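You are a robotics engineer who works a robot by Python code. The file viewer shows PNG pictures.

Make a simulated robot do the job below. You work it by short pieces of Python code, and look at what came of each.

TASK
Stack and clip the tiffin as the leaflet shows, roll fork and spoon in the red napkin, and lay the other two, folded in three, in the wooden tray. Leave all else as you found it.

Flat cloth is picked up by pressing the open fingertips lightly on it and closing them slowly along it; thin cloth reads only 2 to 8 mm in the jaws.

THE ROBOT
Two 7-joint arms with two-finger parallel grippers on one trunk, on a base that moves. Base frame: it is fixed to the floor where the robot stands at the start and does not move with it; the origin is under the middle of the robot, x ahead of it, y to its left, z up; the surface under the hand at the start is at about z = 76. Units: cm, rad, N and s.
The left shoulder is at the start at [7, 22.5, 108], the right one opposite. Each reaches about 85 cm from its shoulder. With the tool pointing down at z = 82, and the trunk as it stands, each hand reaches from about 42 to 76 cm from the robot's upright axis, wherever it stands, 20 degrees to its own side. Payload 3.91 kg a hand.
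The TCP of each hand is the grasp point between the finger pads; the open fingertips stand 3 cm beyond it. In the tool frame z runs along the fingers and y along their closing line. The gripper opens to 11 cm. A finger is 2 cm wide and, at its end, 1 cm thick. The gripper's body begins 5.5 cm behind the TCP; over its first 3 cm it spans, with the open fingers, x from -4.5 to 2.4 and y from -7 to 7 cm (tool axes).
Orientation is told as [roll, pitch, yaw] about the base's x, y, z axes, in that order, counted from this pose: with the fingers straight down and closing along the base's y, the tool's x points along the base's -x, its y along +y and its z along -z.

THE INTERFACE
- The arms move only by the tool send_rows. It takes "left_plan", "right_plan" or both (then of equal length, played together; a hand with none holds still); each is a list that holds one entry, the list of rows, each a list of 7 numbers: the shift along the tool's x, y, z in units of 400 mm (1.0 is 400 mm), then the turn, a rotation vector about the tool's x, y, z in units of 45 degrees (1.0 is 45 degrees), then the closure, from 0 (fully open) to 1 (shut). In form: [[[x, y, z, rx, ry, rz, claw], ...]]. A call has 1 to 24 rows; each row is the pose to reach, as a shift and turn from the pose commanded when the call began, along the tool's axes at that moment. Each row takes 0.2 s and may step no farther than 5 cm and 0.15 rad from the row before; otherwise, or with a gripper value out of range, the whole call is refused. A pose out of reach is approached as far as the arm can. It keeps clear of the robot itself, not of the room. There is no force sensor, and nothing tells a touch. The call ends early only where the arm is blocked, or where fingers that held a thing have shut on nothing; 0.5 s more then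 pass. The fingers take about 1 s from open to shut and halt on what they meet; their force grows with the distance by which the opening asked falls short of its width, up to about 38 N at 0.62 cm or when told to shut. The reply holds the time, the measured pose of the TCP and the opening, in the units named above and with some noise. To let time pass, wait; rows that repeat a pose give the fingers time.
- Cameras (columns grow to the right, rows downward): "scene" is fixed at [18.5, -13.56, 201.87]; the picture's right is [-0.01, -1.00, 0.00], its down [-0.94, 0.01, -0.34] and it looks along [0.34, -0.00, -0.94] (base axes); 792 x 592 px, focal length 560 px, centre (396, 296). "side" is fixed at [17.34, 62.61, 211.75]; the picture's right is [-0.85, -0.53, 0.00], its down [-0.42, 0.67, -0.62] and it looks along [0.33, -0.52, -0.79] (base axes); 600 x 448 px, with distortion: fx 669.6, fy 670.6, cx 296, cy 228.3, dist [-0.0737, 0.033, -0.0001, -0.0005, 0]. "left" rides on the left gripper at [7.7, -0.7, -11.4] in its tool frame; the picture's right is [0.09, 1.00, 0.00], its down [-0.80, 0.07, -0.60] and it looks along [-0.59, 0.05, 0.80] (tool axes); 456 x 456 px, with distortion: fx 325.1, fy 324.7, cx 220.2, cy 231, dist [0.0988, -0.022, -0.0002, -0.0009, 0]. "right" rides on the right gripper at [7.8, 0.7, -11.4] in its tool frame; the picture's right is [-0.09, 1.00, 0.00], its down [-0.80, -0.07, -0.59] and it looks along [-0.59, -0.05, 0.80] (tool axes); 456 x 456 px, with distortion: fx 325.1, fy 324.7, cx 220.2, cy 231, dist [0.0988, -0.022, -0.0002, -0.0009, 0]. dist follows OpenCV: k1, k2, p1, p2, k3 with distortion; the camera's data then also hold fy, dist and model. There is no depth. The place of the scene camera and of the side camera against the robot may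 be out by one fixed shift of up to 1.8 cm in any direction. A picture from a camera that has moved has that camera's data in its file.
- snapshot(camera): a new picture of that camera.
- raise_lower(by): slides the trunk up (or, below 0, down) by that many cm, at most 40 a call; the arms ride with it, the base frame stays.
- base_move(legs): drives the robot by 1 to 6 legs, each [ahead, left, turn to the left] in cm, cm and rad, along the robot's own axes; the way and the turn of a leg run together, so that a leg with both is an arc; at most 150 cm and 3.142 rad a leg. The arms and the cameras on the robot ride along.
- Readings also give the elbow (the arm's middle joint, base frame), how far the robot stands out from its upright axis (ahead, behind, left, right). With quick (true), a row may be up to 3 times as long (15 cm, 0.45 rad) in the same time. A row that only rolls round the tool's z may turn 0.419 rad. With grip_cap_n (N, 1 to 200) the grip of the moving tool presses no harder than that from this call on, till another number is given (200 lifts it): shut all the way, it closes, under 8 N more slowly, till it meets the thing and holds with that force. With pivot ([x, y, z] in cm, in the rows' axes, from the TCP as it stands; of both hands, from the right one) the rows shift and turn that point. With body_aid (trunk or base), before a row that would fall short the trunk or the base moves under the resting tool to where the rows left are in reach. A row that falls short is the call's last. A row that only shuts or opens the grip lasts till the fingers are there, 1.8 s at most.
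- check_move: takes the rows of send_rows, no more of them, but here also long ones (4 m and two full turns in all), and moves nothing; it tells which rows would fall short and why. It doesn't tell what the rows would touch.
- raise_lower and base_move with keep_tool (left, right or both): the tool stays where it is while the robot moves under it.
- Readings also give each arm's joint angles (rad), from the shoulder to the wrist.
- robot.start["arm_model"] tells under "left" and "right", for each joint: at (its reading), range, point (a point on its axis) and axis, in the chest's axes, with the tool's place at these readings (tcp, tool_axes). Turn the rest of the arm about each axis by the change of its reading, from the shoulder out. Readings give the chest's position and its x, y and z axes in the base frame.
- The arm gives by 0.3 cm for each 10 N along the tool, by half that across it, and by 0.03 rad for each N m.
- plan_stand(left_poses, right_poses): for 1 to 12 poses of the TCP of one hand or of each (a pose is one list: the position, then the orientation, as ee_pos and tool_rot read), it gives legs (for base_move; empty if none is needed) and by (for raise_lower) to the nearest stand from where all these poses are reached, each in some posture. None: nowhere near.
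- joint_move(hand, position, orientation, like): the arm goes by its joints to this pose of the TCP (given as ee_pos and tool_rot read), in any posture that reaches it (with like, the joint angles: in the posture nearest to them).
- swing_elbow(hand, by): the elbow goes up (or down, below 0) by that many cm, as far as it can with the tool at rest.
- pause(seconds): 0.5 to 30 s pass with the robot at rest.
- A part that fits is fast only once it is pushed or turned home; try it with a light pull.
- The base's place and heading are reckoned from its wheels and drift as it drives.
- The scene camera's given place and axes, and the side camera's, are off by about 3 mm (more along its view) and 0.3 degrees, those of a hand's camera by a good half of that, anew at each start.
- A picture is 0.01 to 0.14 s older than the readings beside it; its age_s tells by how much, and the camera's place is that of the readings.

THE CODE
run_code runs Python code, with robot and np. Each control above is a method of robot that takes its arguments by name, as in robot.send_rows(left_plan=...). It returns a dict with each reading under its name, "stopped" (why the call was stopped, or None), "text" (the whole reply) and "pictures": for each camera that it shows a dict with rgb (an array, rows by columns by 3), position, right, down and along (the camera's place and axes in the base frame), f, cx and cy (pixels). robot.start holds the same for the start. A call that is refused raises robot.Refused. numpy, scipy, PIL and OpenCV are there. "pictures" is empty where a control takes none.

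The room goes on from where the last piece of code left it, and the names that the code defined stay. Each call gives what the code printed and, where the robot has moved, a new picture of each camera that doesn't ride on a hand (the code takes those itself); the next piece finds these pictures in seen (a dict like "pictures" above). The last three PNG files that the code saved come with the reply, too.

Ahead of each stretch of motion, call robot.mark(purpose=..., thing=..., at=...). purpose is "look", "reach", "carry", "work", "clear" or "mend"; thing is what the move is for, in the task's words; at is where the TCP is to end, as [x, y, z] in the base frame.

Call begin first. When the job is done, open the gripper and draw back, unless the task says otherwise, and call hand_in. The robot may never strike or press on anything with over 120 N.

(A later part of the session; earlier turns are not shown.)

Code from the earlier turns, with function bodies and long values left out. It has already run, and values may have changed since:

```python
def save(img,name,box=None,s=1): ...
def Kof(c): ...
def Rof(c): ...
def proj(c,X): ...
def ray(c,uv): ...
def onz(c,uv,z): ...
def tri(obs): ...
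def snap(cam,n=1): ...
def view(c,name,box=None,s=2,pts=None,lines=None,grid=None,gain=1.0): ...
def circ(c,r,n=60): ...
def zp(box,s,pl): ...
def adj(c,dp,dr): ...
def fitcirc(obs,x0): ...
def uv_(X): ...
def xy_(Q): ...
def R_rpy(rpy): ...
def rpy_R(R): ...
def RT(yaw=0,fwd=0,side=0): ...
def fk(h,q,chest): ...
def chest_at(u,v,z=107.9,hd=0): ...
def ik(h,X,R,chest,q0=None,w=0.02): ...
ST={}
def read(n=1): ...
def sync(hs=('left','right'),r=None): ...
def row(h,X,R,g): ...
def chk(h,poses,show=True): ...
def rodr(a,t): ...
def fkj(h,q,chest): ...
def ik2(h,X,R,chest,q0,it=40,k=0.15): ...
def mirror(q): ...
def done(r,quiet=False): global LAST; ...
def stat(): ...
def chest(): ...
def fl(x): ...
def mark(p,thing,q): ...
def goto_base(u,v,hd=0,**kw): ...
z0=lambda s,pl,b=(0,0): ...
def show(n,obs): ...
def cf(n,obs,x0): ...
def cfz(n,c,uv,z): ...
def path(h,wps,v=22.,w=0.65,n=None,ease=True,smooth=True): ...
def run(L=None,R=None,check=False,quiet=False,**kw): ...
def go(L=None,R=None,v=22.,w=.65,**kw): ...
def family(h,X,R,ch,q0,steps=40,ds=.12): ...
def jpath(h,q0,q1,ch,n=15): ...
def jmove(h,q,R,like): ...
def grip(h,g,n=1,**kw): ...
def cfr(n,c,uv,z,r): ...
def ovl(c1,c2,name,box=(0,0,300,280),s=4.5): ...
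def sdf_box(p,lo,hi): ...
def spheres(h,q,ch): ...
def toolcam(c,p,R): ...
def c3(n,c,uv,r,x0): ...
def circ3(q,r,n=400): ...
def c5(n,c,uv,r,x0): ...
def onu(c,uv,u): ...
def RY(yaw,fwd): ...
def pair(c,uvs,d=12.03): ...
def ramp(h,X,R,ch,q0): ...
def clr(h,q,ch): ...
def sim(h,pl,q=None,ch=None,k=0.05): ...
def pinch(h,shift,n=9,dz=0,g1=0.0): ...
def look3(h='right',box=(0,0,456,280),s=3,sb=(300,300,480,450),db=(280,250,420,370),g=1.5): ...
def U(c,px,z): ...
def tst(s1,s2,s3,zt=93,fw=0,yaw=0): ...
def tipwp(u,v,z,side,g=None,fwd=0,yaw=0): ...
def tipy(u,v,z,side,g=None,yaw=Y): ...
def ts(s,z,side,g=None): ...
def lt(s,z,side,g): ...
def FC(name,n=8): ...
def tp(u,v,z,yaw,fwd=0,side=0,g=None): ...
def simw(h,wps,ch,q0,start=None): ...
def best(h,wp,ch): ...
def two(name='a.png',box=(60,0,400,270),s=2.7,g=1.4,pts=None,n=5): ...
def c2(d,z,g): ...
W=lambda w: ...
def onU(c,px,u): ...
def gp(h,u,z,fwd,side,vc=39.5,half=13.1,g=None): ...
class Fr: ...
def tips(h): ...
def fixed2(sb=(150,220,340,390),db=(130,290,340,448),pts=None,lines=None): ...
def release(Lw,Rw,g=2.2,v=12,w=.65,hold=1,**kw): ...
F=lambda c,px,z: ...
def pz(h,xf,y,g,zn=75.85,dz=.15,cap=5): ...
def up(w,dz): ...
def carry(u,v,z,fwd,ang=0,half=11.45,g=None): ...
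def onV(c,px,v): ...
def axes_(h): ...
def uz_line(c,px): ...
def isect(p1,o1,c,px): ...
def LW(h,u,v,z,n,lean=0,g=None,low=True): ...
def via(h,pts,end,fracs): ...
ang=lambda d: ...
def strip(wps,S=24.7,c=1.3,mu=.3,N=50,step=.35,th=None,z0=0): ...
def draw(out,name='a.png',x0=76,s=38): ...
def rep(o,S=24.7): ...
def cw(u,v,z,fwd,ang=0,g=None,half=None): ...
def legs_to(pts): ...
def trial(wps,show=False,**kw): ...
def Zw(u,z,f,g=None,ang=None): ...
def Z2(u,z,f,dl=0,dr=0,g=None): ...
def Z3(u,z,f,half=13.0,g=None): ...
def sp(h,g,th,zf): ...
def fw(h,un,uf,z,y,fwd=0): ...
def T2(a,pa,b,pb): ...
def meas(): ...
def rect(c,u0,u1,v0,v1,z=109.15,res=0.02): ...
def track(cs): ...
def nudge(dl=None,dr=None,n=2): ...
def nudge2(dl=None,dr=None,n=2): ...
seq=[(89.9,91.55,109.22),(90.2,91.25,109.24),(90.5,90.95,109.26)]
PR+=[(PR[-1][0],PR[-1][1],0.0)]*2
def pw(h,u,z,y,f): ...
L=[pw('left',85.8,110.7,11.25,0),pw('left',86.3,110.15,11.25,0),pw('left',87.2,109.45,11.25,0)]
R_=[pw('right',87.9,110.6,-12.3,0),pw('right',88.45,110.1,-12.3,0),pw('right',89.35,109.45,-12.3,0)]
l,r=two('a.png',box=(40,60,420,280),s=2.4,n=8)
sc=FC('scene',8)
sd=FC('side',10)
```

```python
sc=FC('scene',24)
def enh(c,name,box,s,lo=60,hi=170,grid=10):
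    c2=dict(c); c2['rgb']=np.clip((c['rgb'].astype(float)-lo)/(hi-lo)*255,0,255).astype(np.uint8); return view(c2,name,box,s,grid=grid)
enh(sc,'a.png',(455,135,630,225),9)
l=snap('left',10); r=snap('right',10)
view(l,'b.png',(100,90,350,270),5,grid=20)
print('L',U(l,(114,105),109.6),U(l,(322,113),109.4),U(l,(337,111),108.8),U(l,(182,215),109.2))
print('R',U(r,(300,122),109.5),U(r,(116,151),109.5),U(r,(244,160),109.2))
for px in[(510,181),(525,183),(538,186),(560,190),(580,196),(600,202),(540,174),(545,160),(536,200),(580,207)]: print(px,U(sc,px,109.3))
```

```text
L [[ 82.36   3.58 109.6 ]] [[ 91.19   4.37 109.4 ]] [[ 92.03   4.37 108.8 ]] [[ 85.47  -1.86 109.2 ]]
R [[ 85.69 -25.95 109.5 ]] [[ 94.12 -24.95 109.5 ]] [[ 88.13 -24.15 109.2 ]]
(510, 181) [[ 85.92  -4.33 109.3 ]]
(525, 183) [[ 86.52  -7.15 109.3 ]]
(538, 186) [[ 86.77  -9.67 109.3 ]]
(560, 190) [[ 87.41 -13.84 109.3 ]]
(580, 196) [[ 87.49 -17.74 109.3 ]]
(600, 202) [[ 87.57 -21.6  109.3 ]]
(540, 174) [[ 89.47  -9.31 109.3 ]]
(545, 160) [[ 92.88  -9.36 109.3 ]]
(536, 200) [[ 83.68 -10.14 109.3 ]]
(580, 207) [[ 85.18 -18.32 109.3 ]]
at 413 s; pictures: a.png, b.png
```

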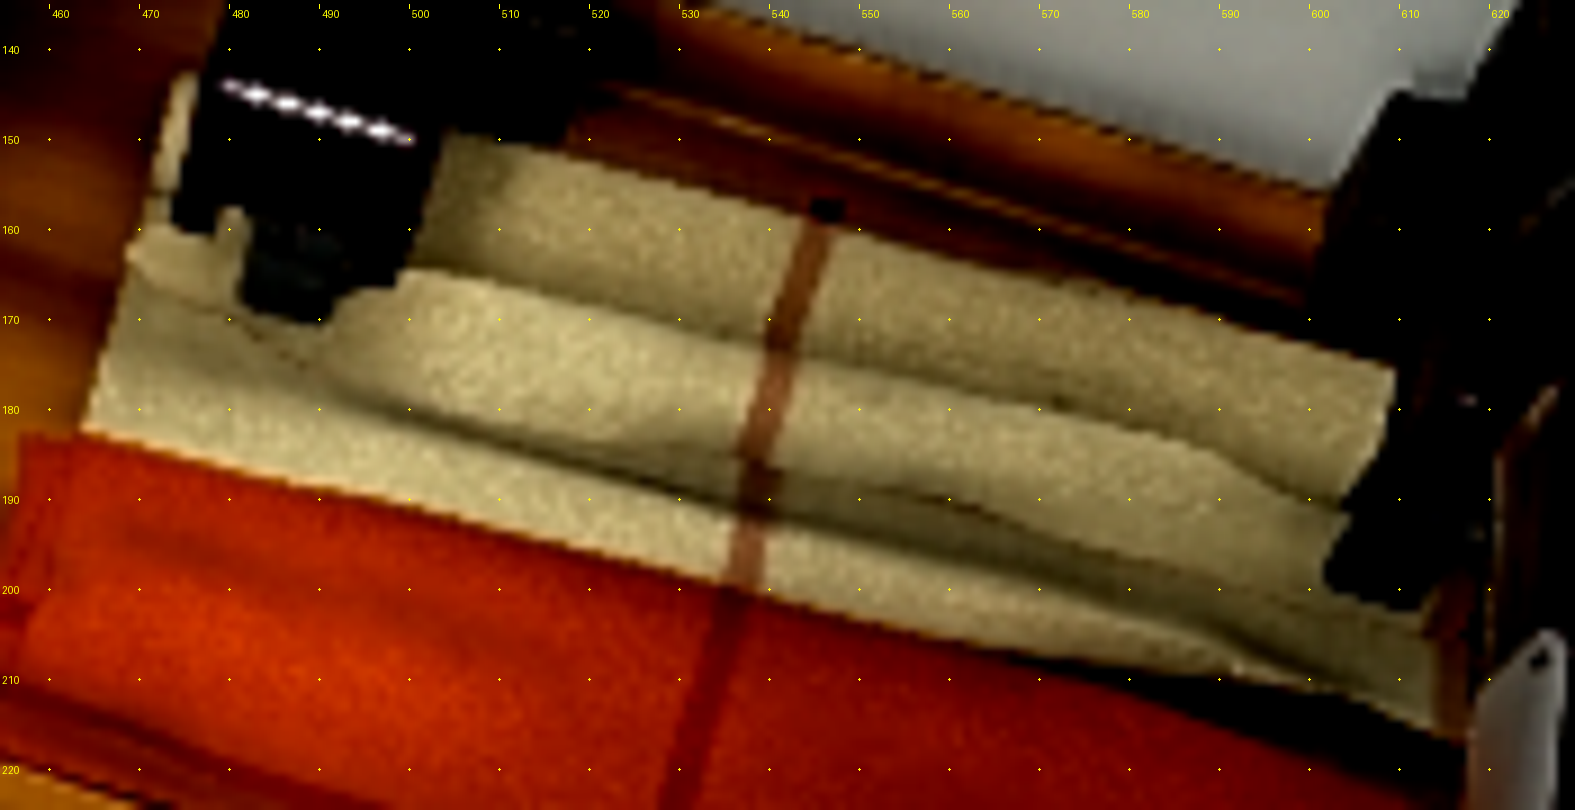

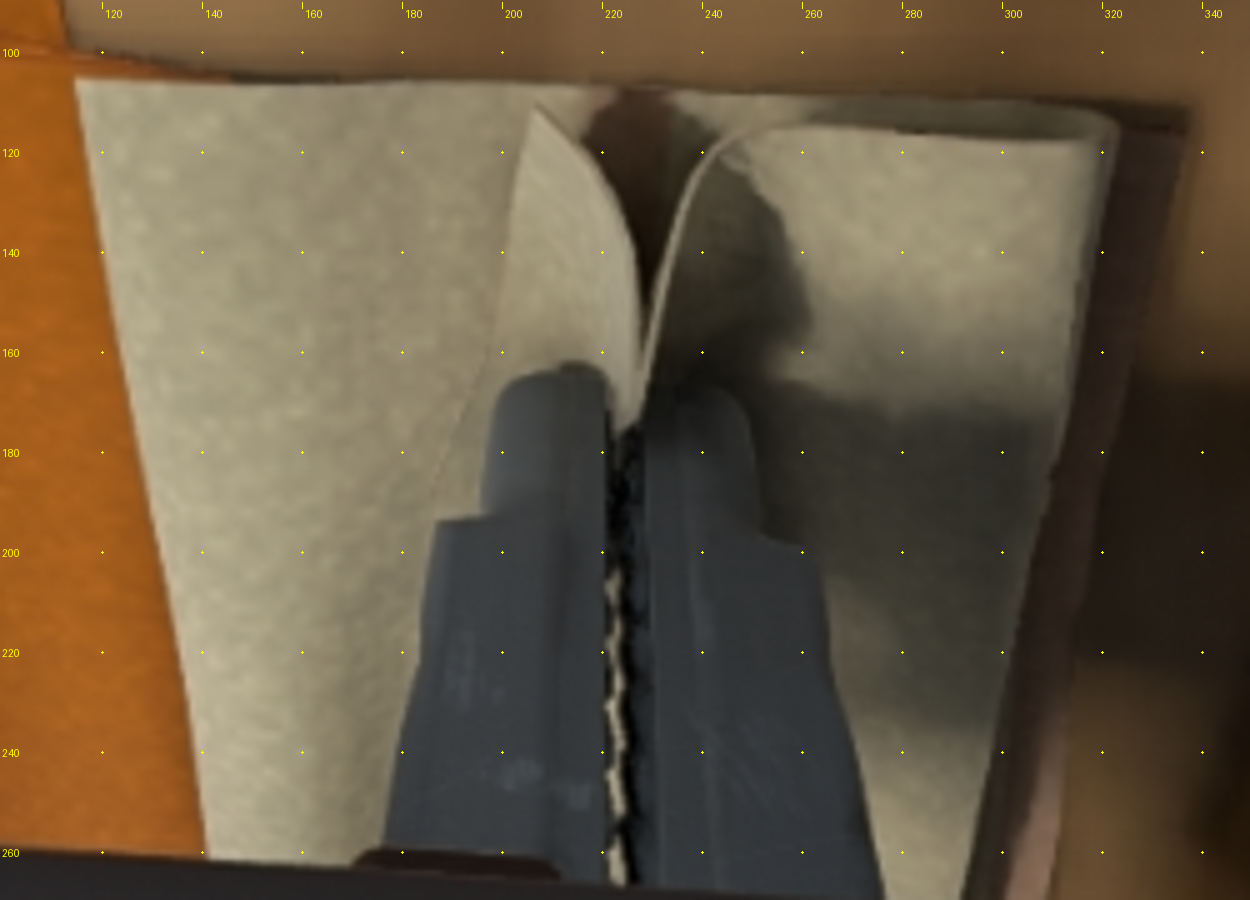

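```python
def spread(h,un0,uf0,un1,uf1,z,y,n=6,z0=None):
    ws=[fw(h,un0+(un1-un0)*i/n,uf0+(uf1-uf0)*i/n,z,y,0) for i in range(n+1)]
    pl=[(xy_(ws[0][0])+[0,0,.2],ws[0][1],0.0),(xy_(ws[0][0]),ws[0][1],0.0)]
    for i in range(1,n+1): pl.append((xy_(ws[i-1][0]),ws[i][1],ws[i][2]))
    pl.append(W(ws[n])); return pl
PL=spread('left',87.1,87.3,84.2,87.55,108.92,11.25); PR=spread('right',89.25,89.45,86.4,89.55,109.0,-12.3)
mark('work','cream napkin',uv_(PL[-1][0]))
run(PL,PR); meas()
l,r=two('a.png',box=(40,60,420,280),s=2.4,n=8)
sc=FC('scene',16); enh(sc,'b.png',(455,135,630,225),9,40,180)
sd=FC('side',10); view(sd,'c.png',(240,30,400,160),7,grid=20)
```

```text
left uv [ 85.78   0.47 112.03] z [ 0.  0. -1.] x [-0.04  1.    0.  ] open 3.31 q [ 1.69  0.07 -2.15  0.89 -1.18  0.44  0.9 ] elb [ 60.45  14.15 146.9 ]
right uv [ 87.94 -23.14 112.17] z [ 0.01 -0.   -1.  ] x [ 0.04 -1.    0.  ] open 3.16 q [ 0.73 -0.09 -0.12  1.11  0.05 -1.84 -1.5 ] elb [ 52.42 -28.47 123.5 ]
base [23.61 -9.3 ] hd 0.6 chest z 144.36 t 420.1
 err left [-0.09  0.22  0.11] [ 0.    0.   -0.03]
 err right [-0.04  0.16  0.17] [-0.1  -0.41  0.05]
left near pad [ 84.13   0.4  109.03] far pad [ 87.44   0.54 109.03] g 3.31
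right near pad [ 86.38 -23.22 109.16] far pad [ 89.54 -23.08 109.18] g 3.16
at 420 s; pictures: scene, side, a.png, b.png, c.png
```

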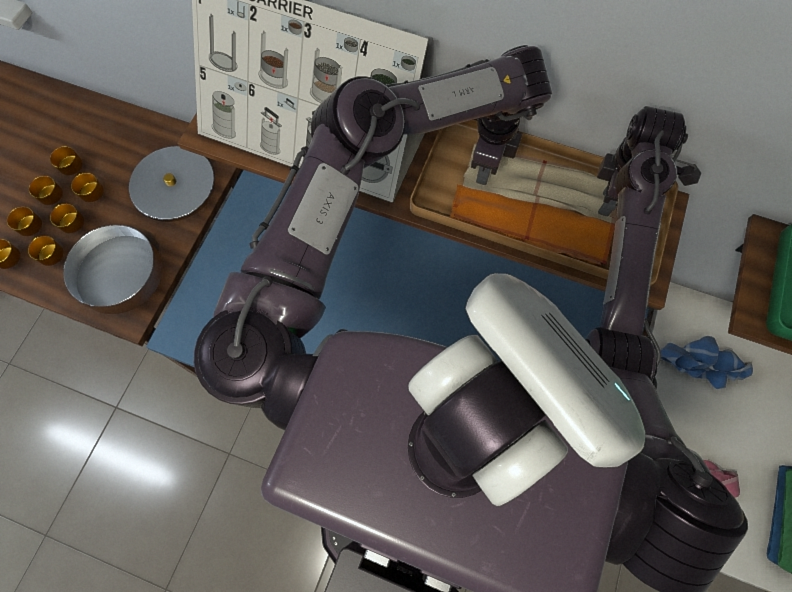

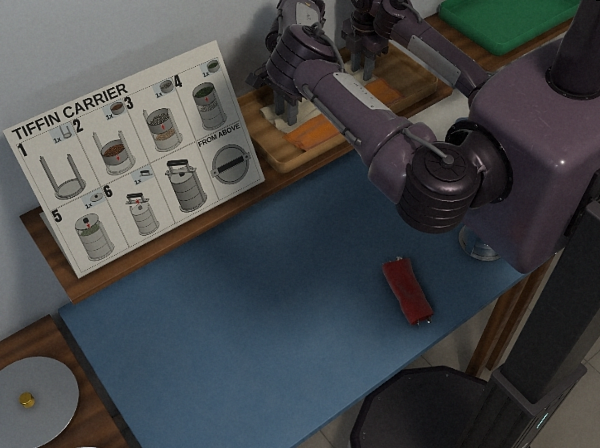

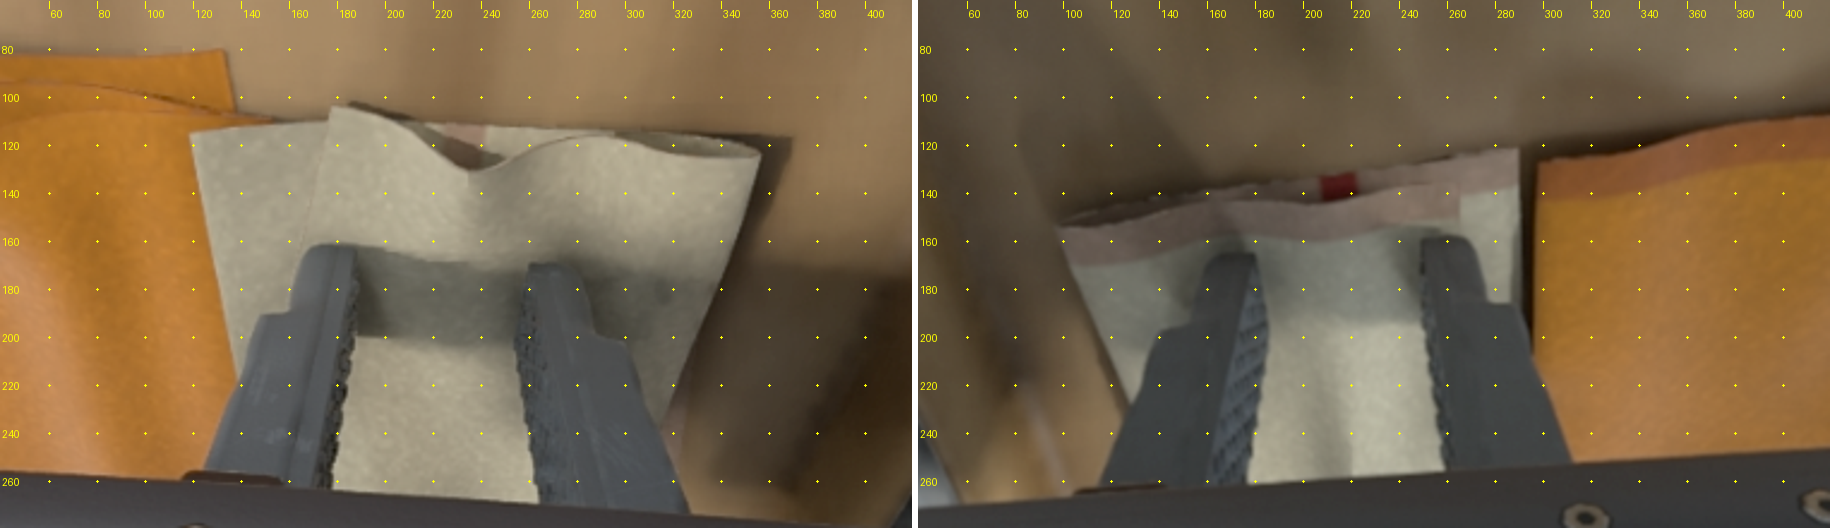

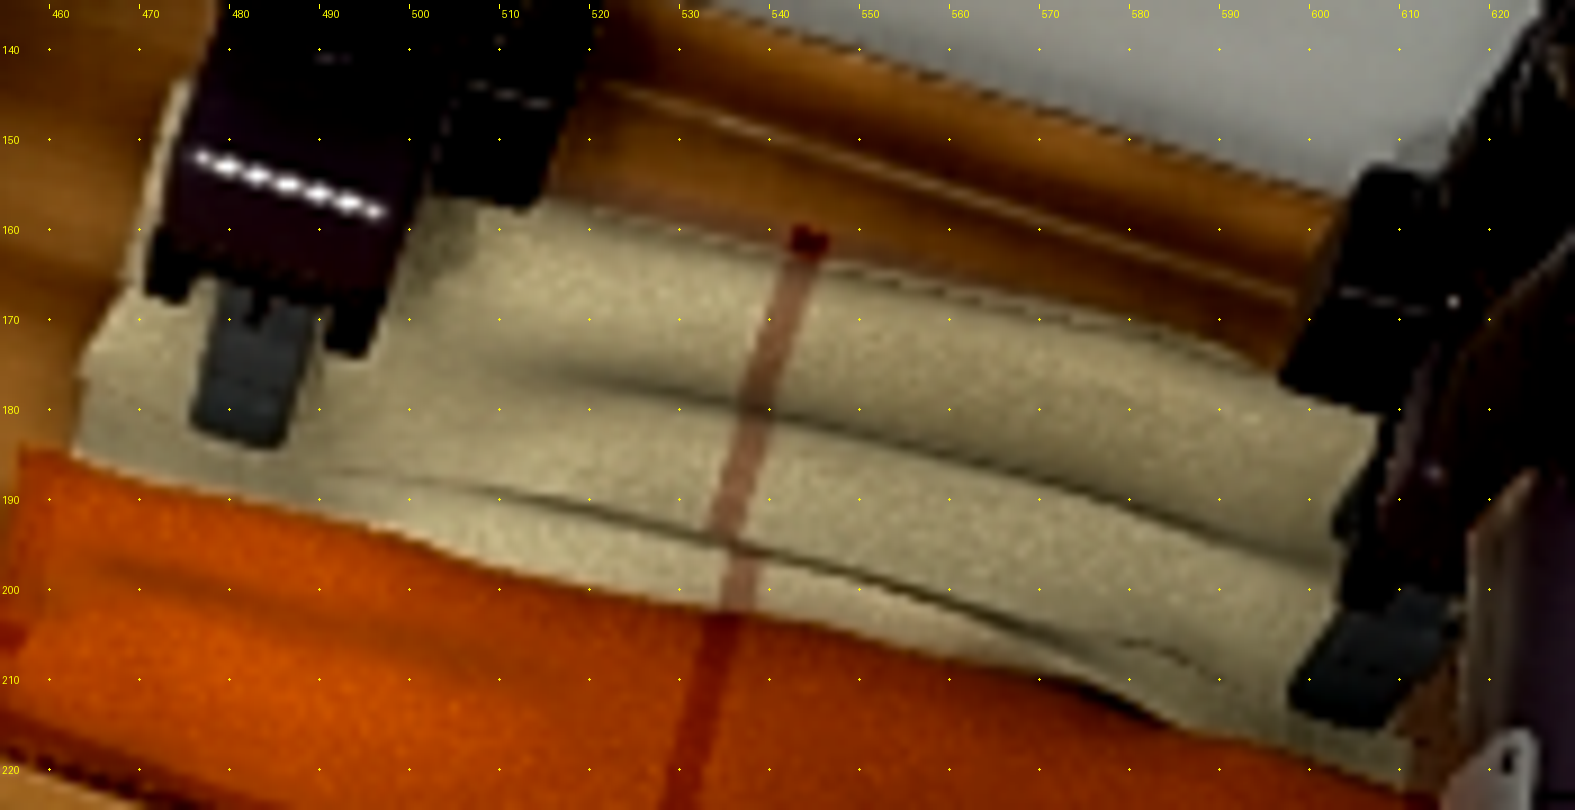

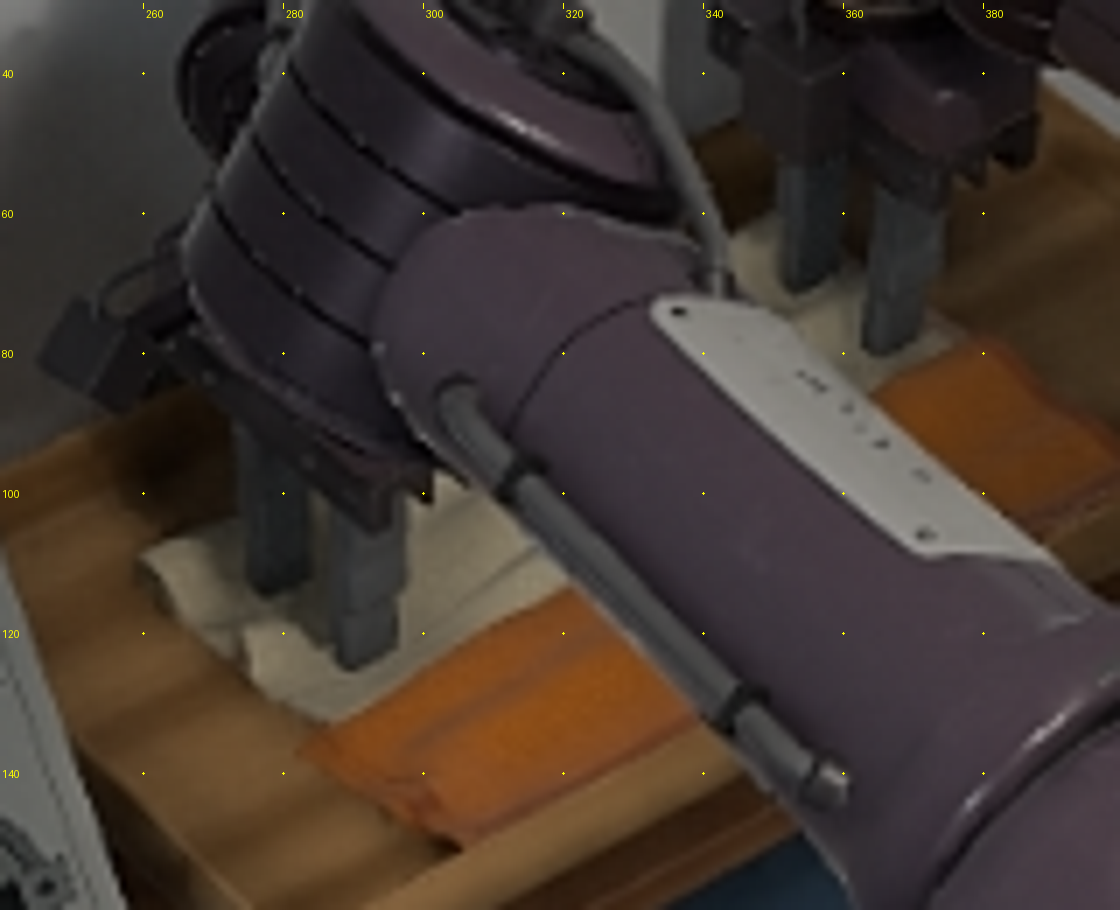

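```python
print('L near',U(l,(118,115),109.6),U(l,(137,200),109.6),'hem',U(l,(178,103),109.2),U(l,(165,160),109.2),'far',U(l,(356,124),109.5),U(l,(320,225),109.5),'stripe',U(l,(233,113),109.0))
print('R near',U(r,(290,122),109.5),U(r,(290,180),109.5),'hem',U(r,(265,137),109.2),'far',U(r,(97,155),109.5),U(r,(127,225),109.5),'sq',U(r,(215,136),109.1))
for nm,px,z in[('hem',(500,188),109.6),('hem',(520,192),109.8),('hem',(535,195),109.8),('hem',(560,201),109.8),('hem',(580,206),109.4),('ridge',(538,182),110.5),('far',(543,163),109.6),('bottom',(545,159.5),108.8),('near',(535,202.5),109.8),('near',(510,197.5),109.8),('near',(565,209.5),109.8)]: print(nm,px,U(sc,px,z))
view(l,'a.png',(100,90,380,270),5,grid=20)
view(r,'b.png',(80,100,320,270),5,grid=20,gain=1.4)
enh(FC('side',24),'c.png',(250,85,335,150),14,30,170)
```

```text
L near [[ 81.2    3.39 109.6 ]] [[ 81.85  -0.64 109.6 ]] hem [[ 83.59   4.1  109.2 ]] [[ 83.11   1.48 109.2 ]] far [[ 91.15   4.27 109.5 ]] [[ 91.33  -0.99 109.5 ]] stripe [[ 85.95   3.96 109.  ]]
R near [[ 84.8  -26.11 109.5 ]] [[ 84.55 -23.33 109.5 ]] hem [[ 85.81 -25.39 109.2 ]] far [[ 93.49 -24.92 109.5 ]] [[ 92.99 -20.98 109.5 ]] sq [[ 88.07 -25.5  109.1 ]]
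hem (500, 188) [[ 83.57  -2.99 109.6 ]]
hem (520, 192) [[ 83.96  -6.8  109.8 ]]
hem (535, 195) [[ 84.34  -9.64 109.8 ]]
hem (560, 201) [[ 84.76 -14.4  109.8 ]]
hem (580, 206) [[ 85.32 -18.26 109.4 ]]
ridge (538, 182) [[ 86.8   -9.36 110.5 ]]
far (543, 163) [[ 91.86  -9.16 109.6 ]]
bottom (545, 159.5) [[ 93.36  -9.36 108.8 ]]
near (535, 202.5) [[ 82.78 -10.08 109.8 ]]
near (510, 197.5) [[ 82.14  -5.37 109.8 ]]
near (565, 209.5) [[ 83.34 -15.75 109.8 ]]
at 420 s; pictures: a.png, b.png, c.png
```

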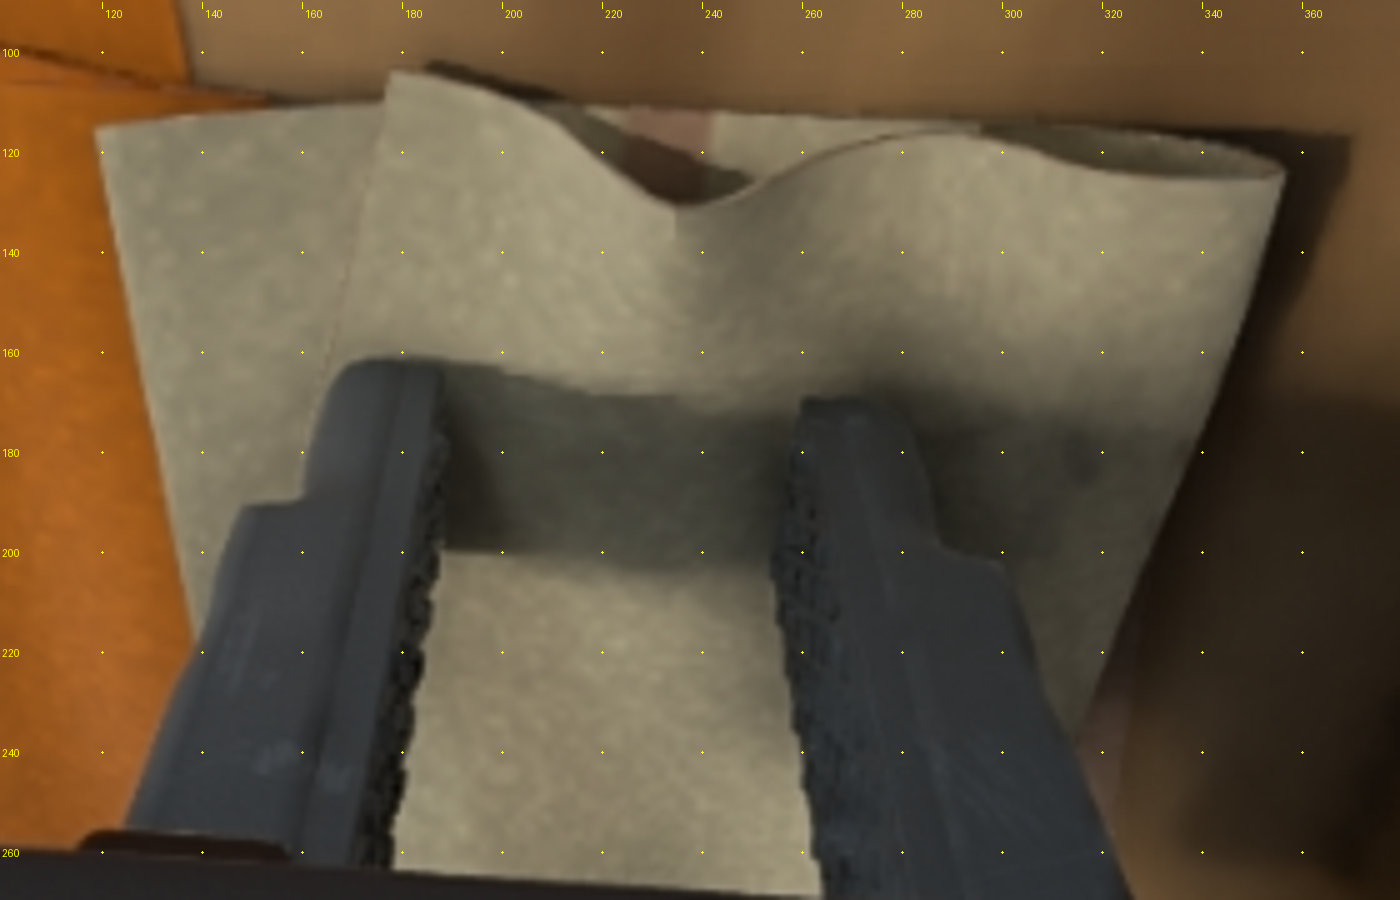

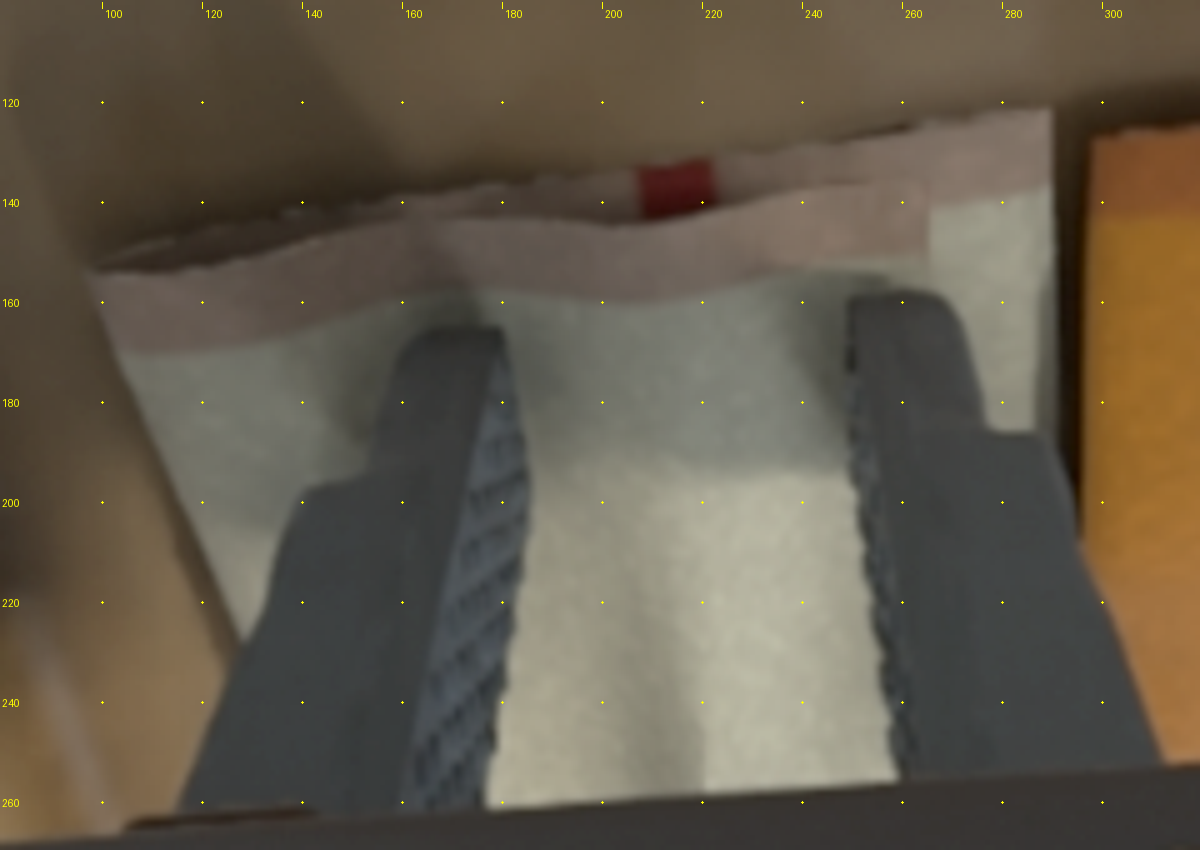

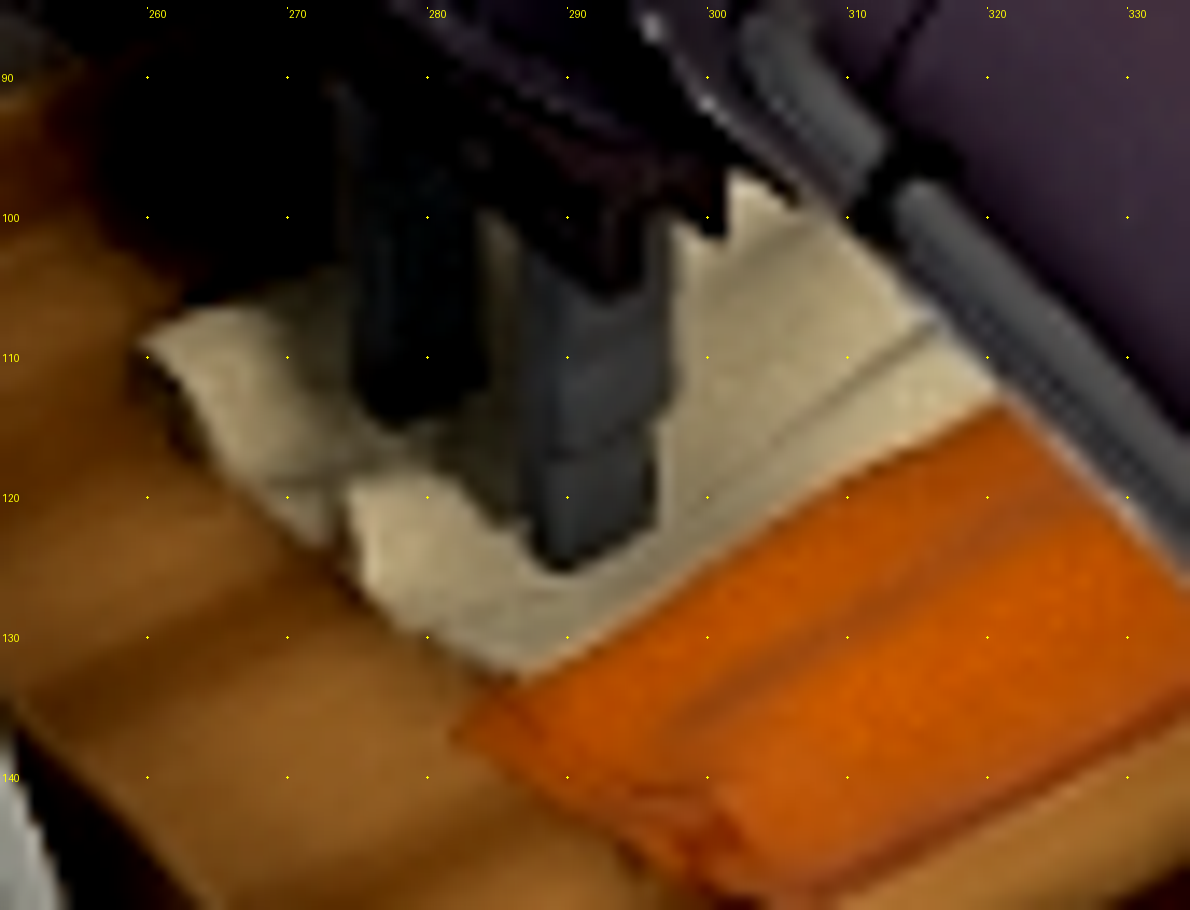

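```python
def spr2(h,un,uf0,uf1,zfar,y,tilt,n=3):
    pl=[]
    for i in range(n+1):
        uf=uf0+(uf1-uf0)*i/n; pl.append(W(fw(h,un,uf,zfar-(uf-un)*np.sin(np.radians(tilt)),y,tilt)))
    return pl
PL=spr2('left',84.2,87.55,88.75,108.90,11.25,-1.2); PR=spr2('right',86.4,89.55,90.45,108.97,-12.3,-1.5)
run(PL,PR); meas()
l,r=two('a.png',box=(40,60,420,280),s=2.4,n=8)
sc=FC('scene',16); enh(sc,'b.png',(455,135,630,225),9,40,180)
enh(FC('side',16),'c.png',(250,85,335,150),14,30,170)
```

```text
left uv [ 86.43   0.47 112.04] z [-0.02 -0.   -1.  ] x [-0.04  1.    0.  ] open 4.51 q [ 1.67  0.02 -2.19  0.78 -1.2   0.51  0.85] elb [ 60.56  12.48 146.3 ]
right uv [ 88.4  -23.12 112.23] z [-0.02 -0.01 -1.  ] x [ 0.04 -1.    0.  ] open 4.06 q [ 0.78 -0.09 -0.12  1.04  0.05 -1.84 -1.5 ] elb [ 53.24 -28.37 124.5 ]
base [23.59 -9.3 ] hd 0.6 chest z 144.36 t 421.3
 err left [-0.11  0.22  0.09] [ 0.   -0.11 -0.03]
 err right [-0.1   0.17  0.21] [-0.28 -0.19  0.05]
left near pad [ 84.12   0.37 109.08] far pad [ 88.62   0.56 109.  ] g 4.51
right near pad [ 86.31 -23.23 109.28] far pad [ 90.36 -23.05 109.18] g 4.06
at 421 s; pictures: scene, side, a.png, b.png, c.png
```

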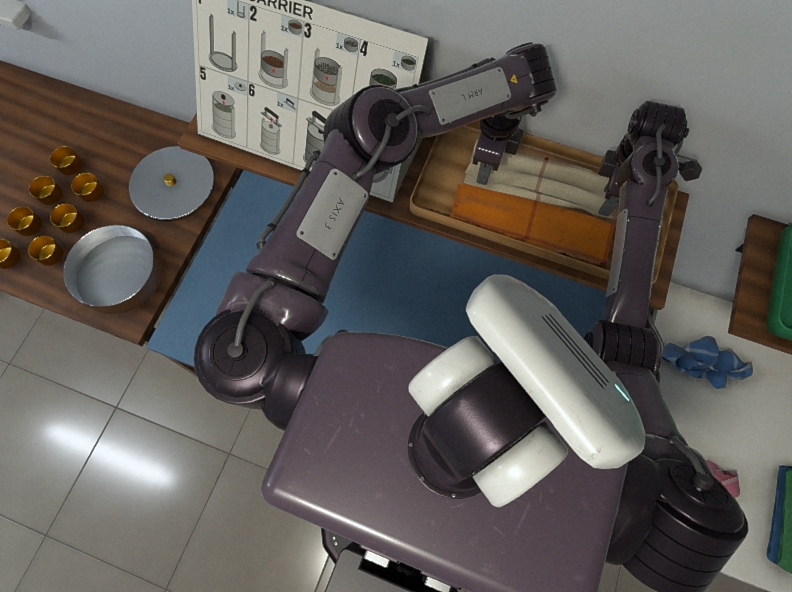

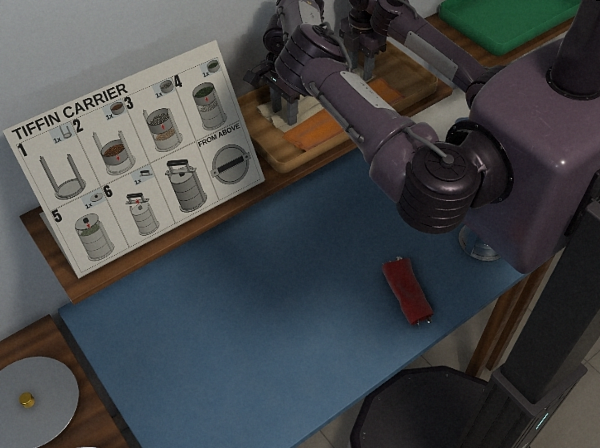

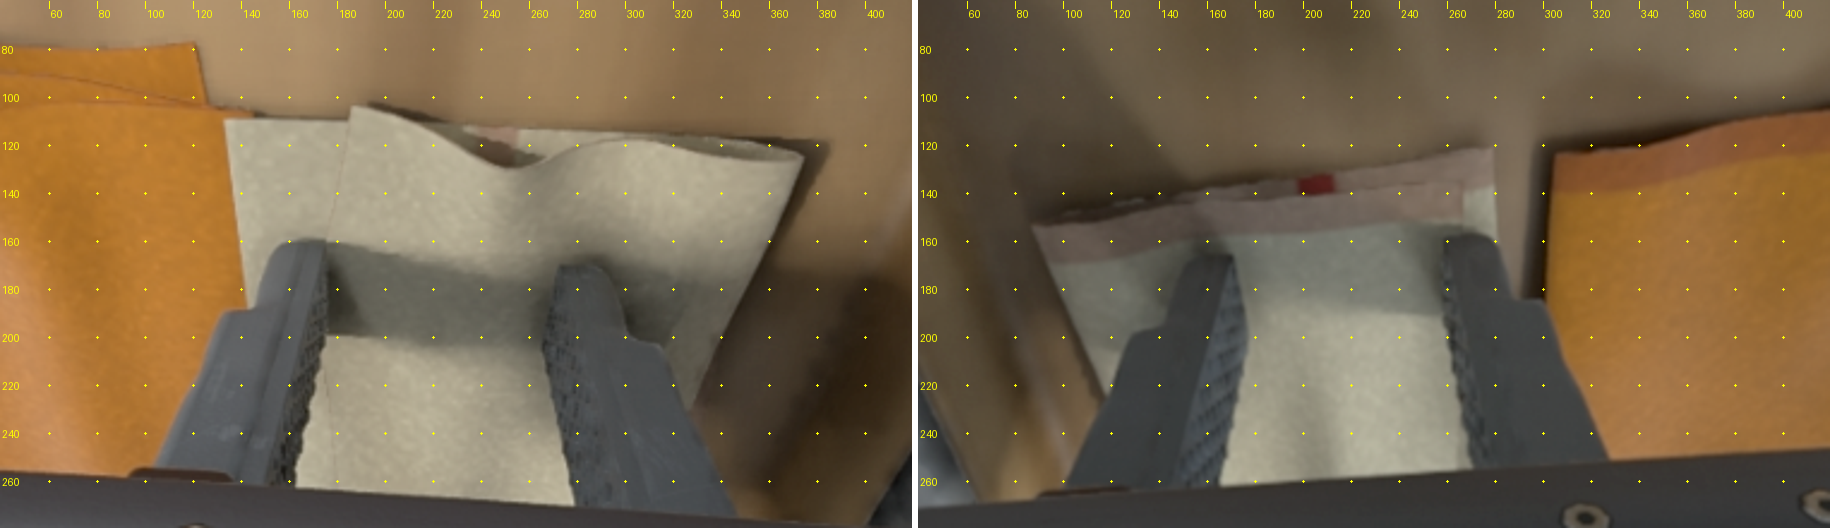

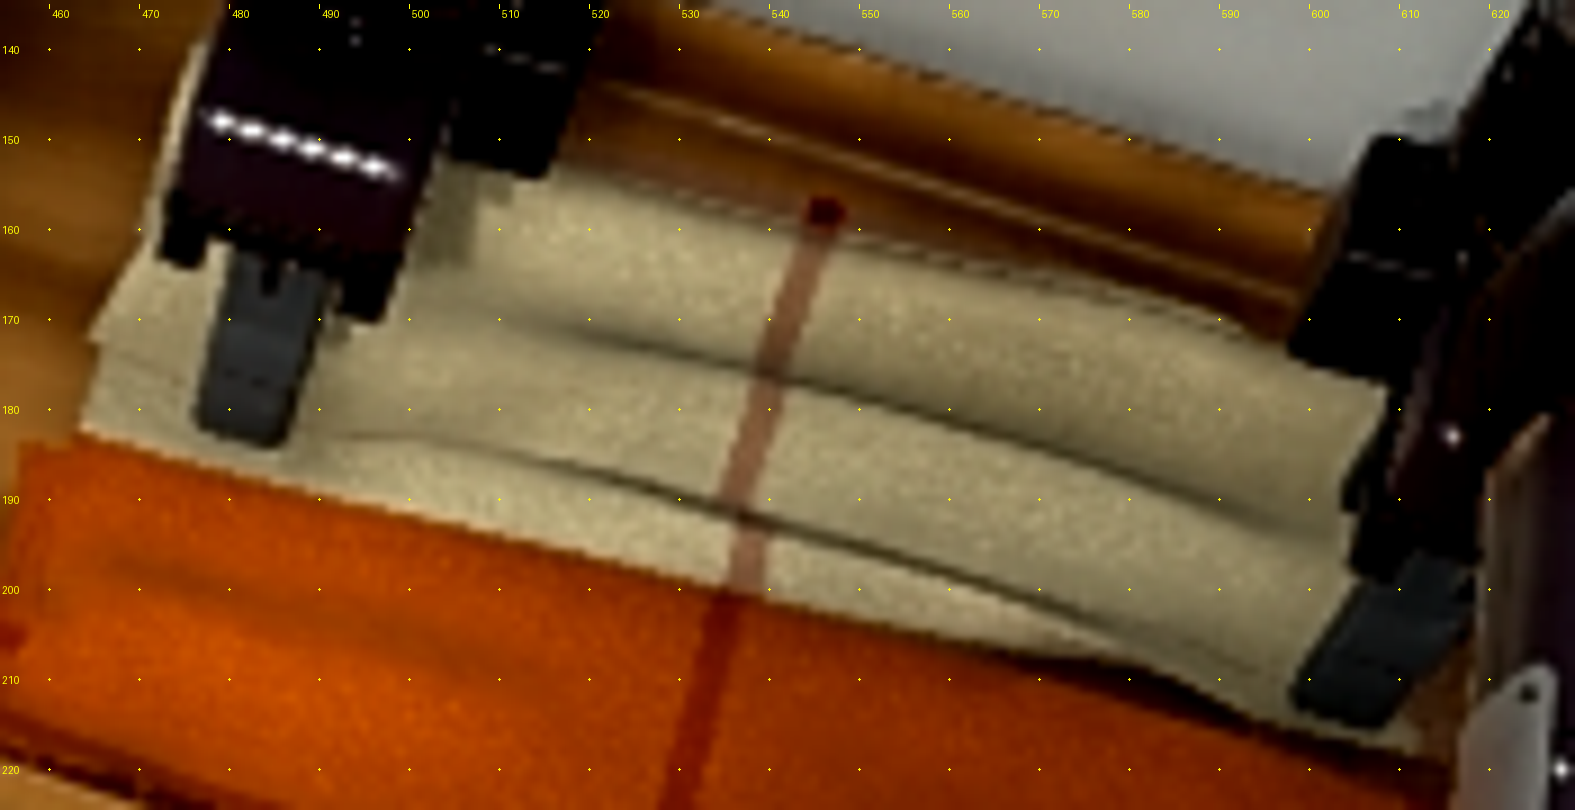

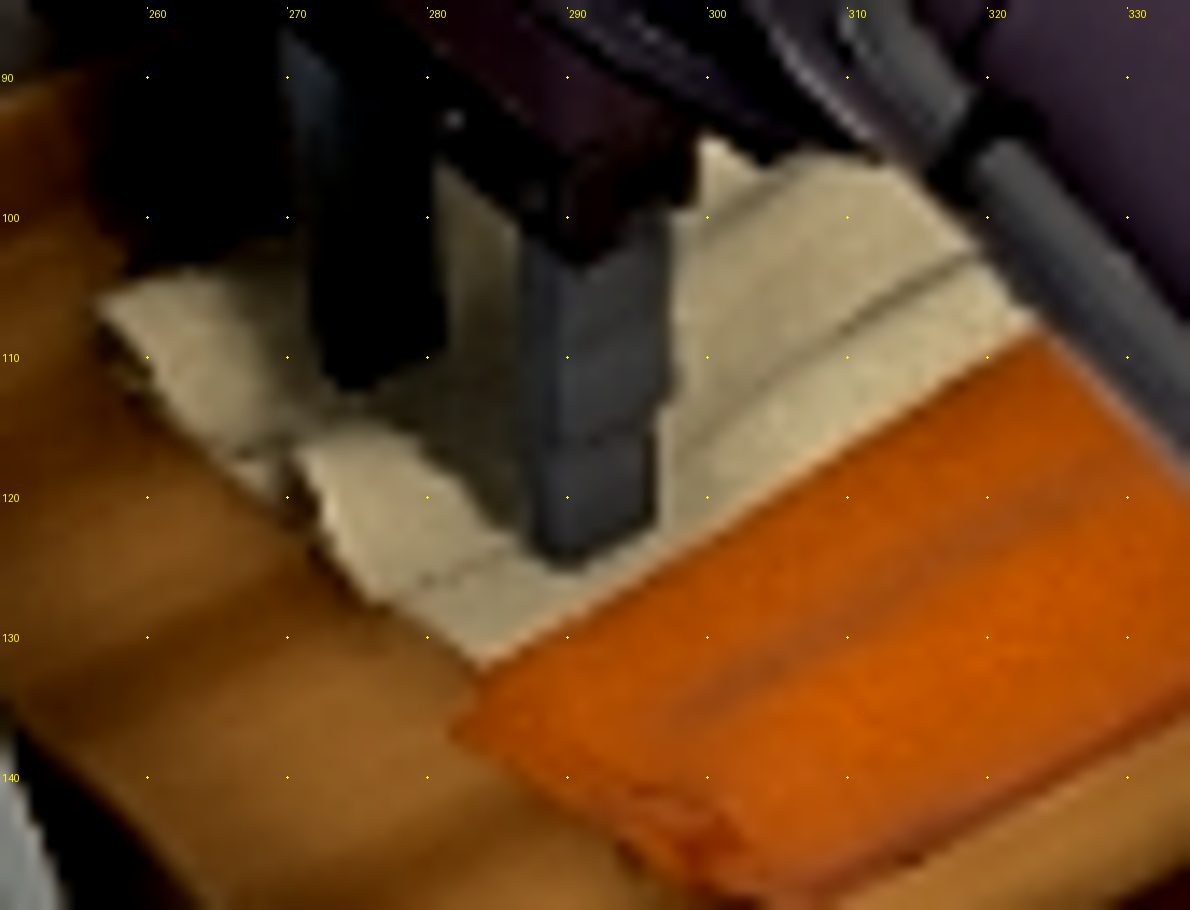

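```python
print('L near',U(l,(133,109),109.5),'hem',U(l,(186,103),109.2),U(l,(175,160),109.2),'far',U(l,(374,125),109.5))
print('R near',U(r,(279,121),109.5),'hem',U(r,(266,135),109.2),'far',U(r,(87,153),109.5))
cl=(uv_(ST['left']['p']),ST['left']['R'],ST['left']['g']); cr=(uv_(ST['right']['p']),ST['right']['R'],ST['right']['g'])
L=[up(cl,1.6),fw('left',82.6,88.6,114.0,11.25,7)]; R_=[up(cr,1.6),fw('right',84.3,90.3,114.0,-12.3,9)]
r=go(L,R_,v=9,check=True)
if 'every row' in r['text']:
    mark('clear','cream napkin',L[-1][0])
    go(L,R_,v=9)
    l,r=two('a.png',box=(0,30,456,280),s=2.0,n=8)
    sc=FC('scene',16); enh(sc,'b.png',(440,125,640,255),8,20,190)
    enh(FC('side',16),'c.png',(245,50,400,155),9,20,170)
```

```text
L near [[ 82.36   3.65 109.5 ]] hem [[ 84.5    4.13 109.2 ]] [[ 84.15   1.51 109.2 ]] far [[ 92.44   4.33 109.5 ]]
R near [[ 85.66 -26.15 109.5 ]] hem [[ 86.15 -25.46 109.2 ]] far [[ 94.28 -25.11 109.5 ]]
5 rows: every row is in reach
left uv [ 85.08   0.52 117.4 ] z [ 0.13  0.   -0.99] x [-0.04  1.   -0.  ] open 6.02 q [ 1.81  0.22 -2.05  1.18 -1.19  0.27  1.02] elb [ 59.52  18.51 150.7 ]
right uv [ 86.77 -23.14 117.54] z [ 0.15  0.01 -0.99] x [ 0.05 -1.   -0.  ] open 5.98 q [ 0.66 -0.07 -0.14  1.39  0.04 -1.89 -1.48] elb [ 50.8  -28.99 121.9 ]
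base [23.61 -9.3 ] hd 0.6 chest z 144.36 t 422.8
 err left [-0.16  0.29  0.06] [-0.15 -0.4  -0.03]
 err right [-0.06  0.18  0.11] [0.11 0.12 0.17]
at 423 s; pictures: scene, side, a.png, b.png, c.png
```

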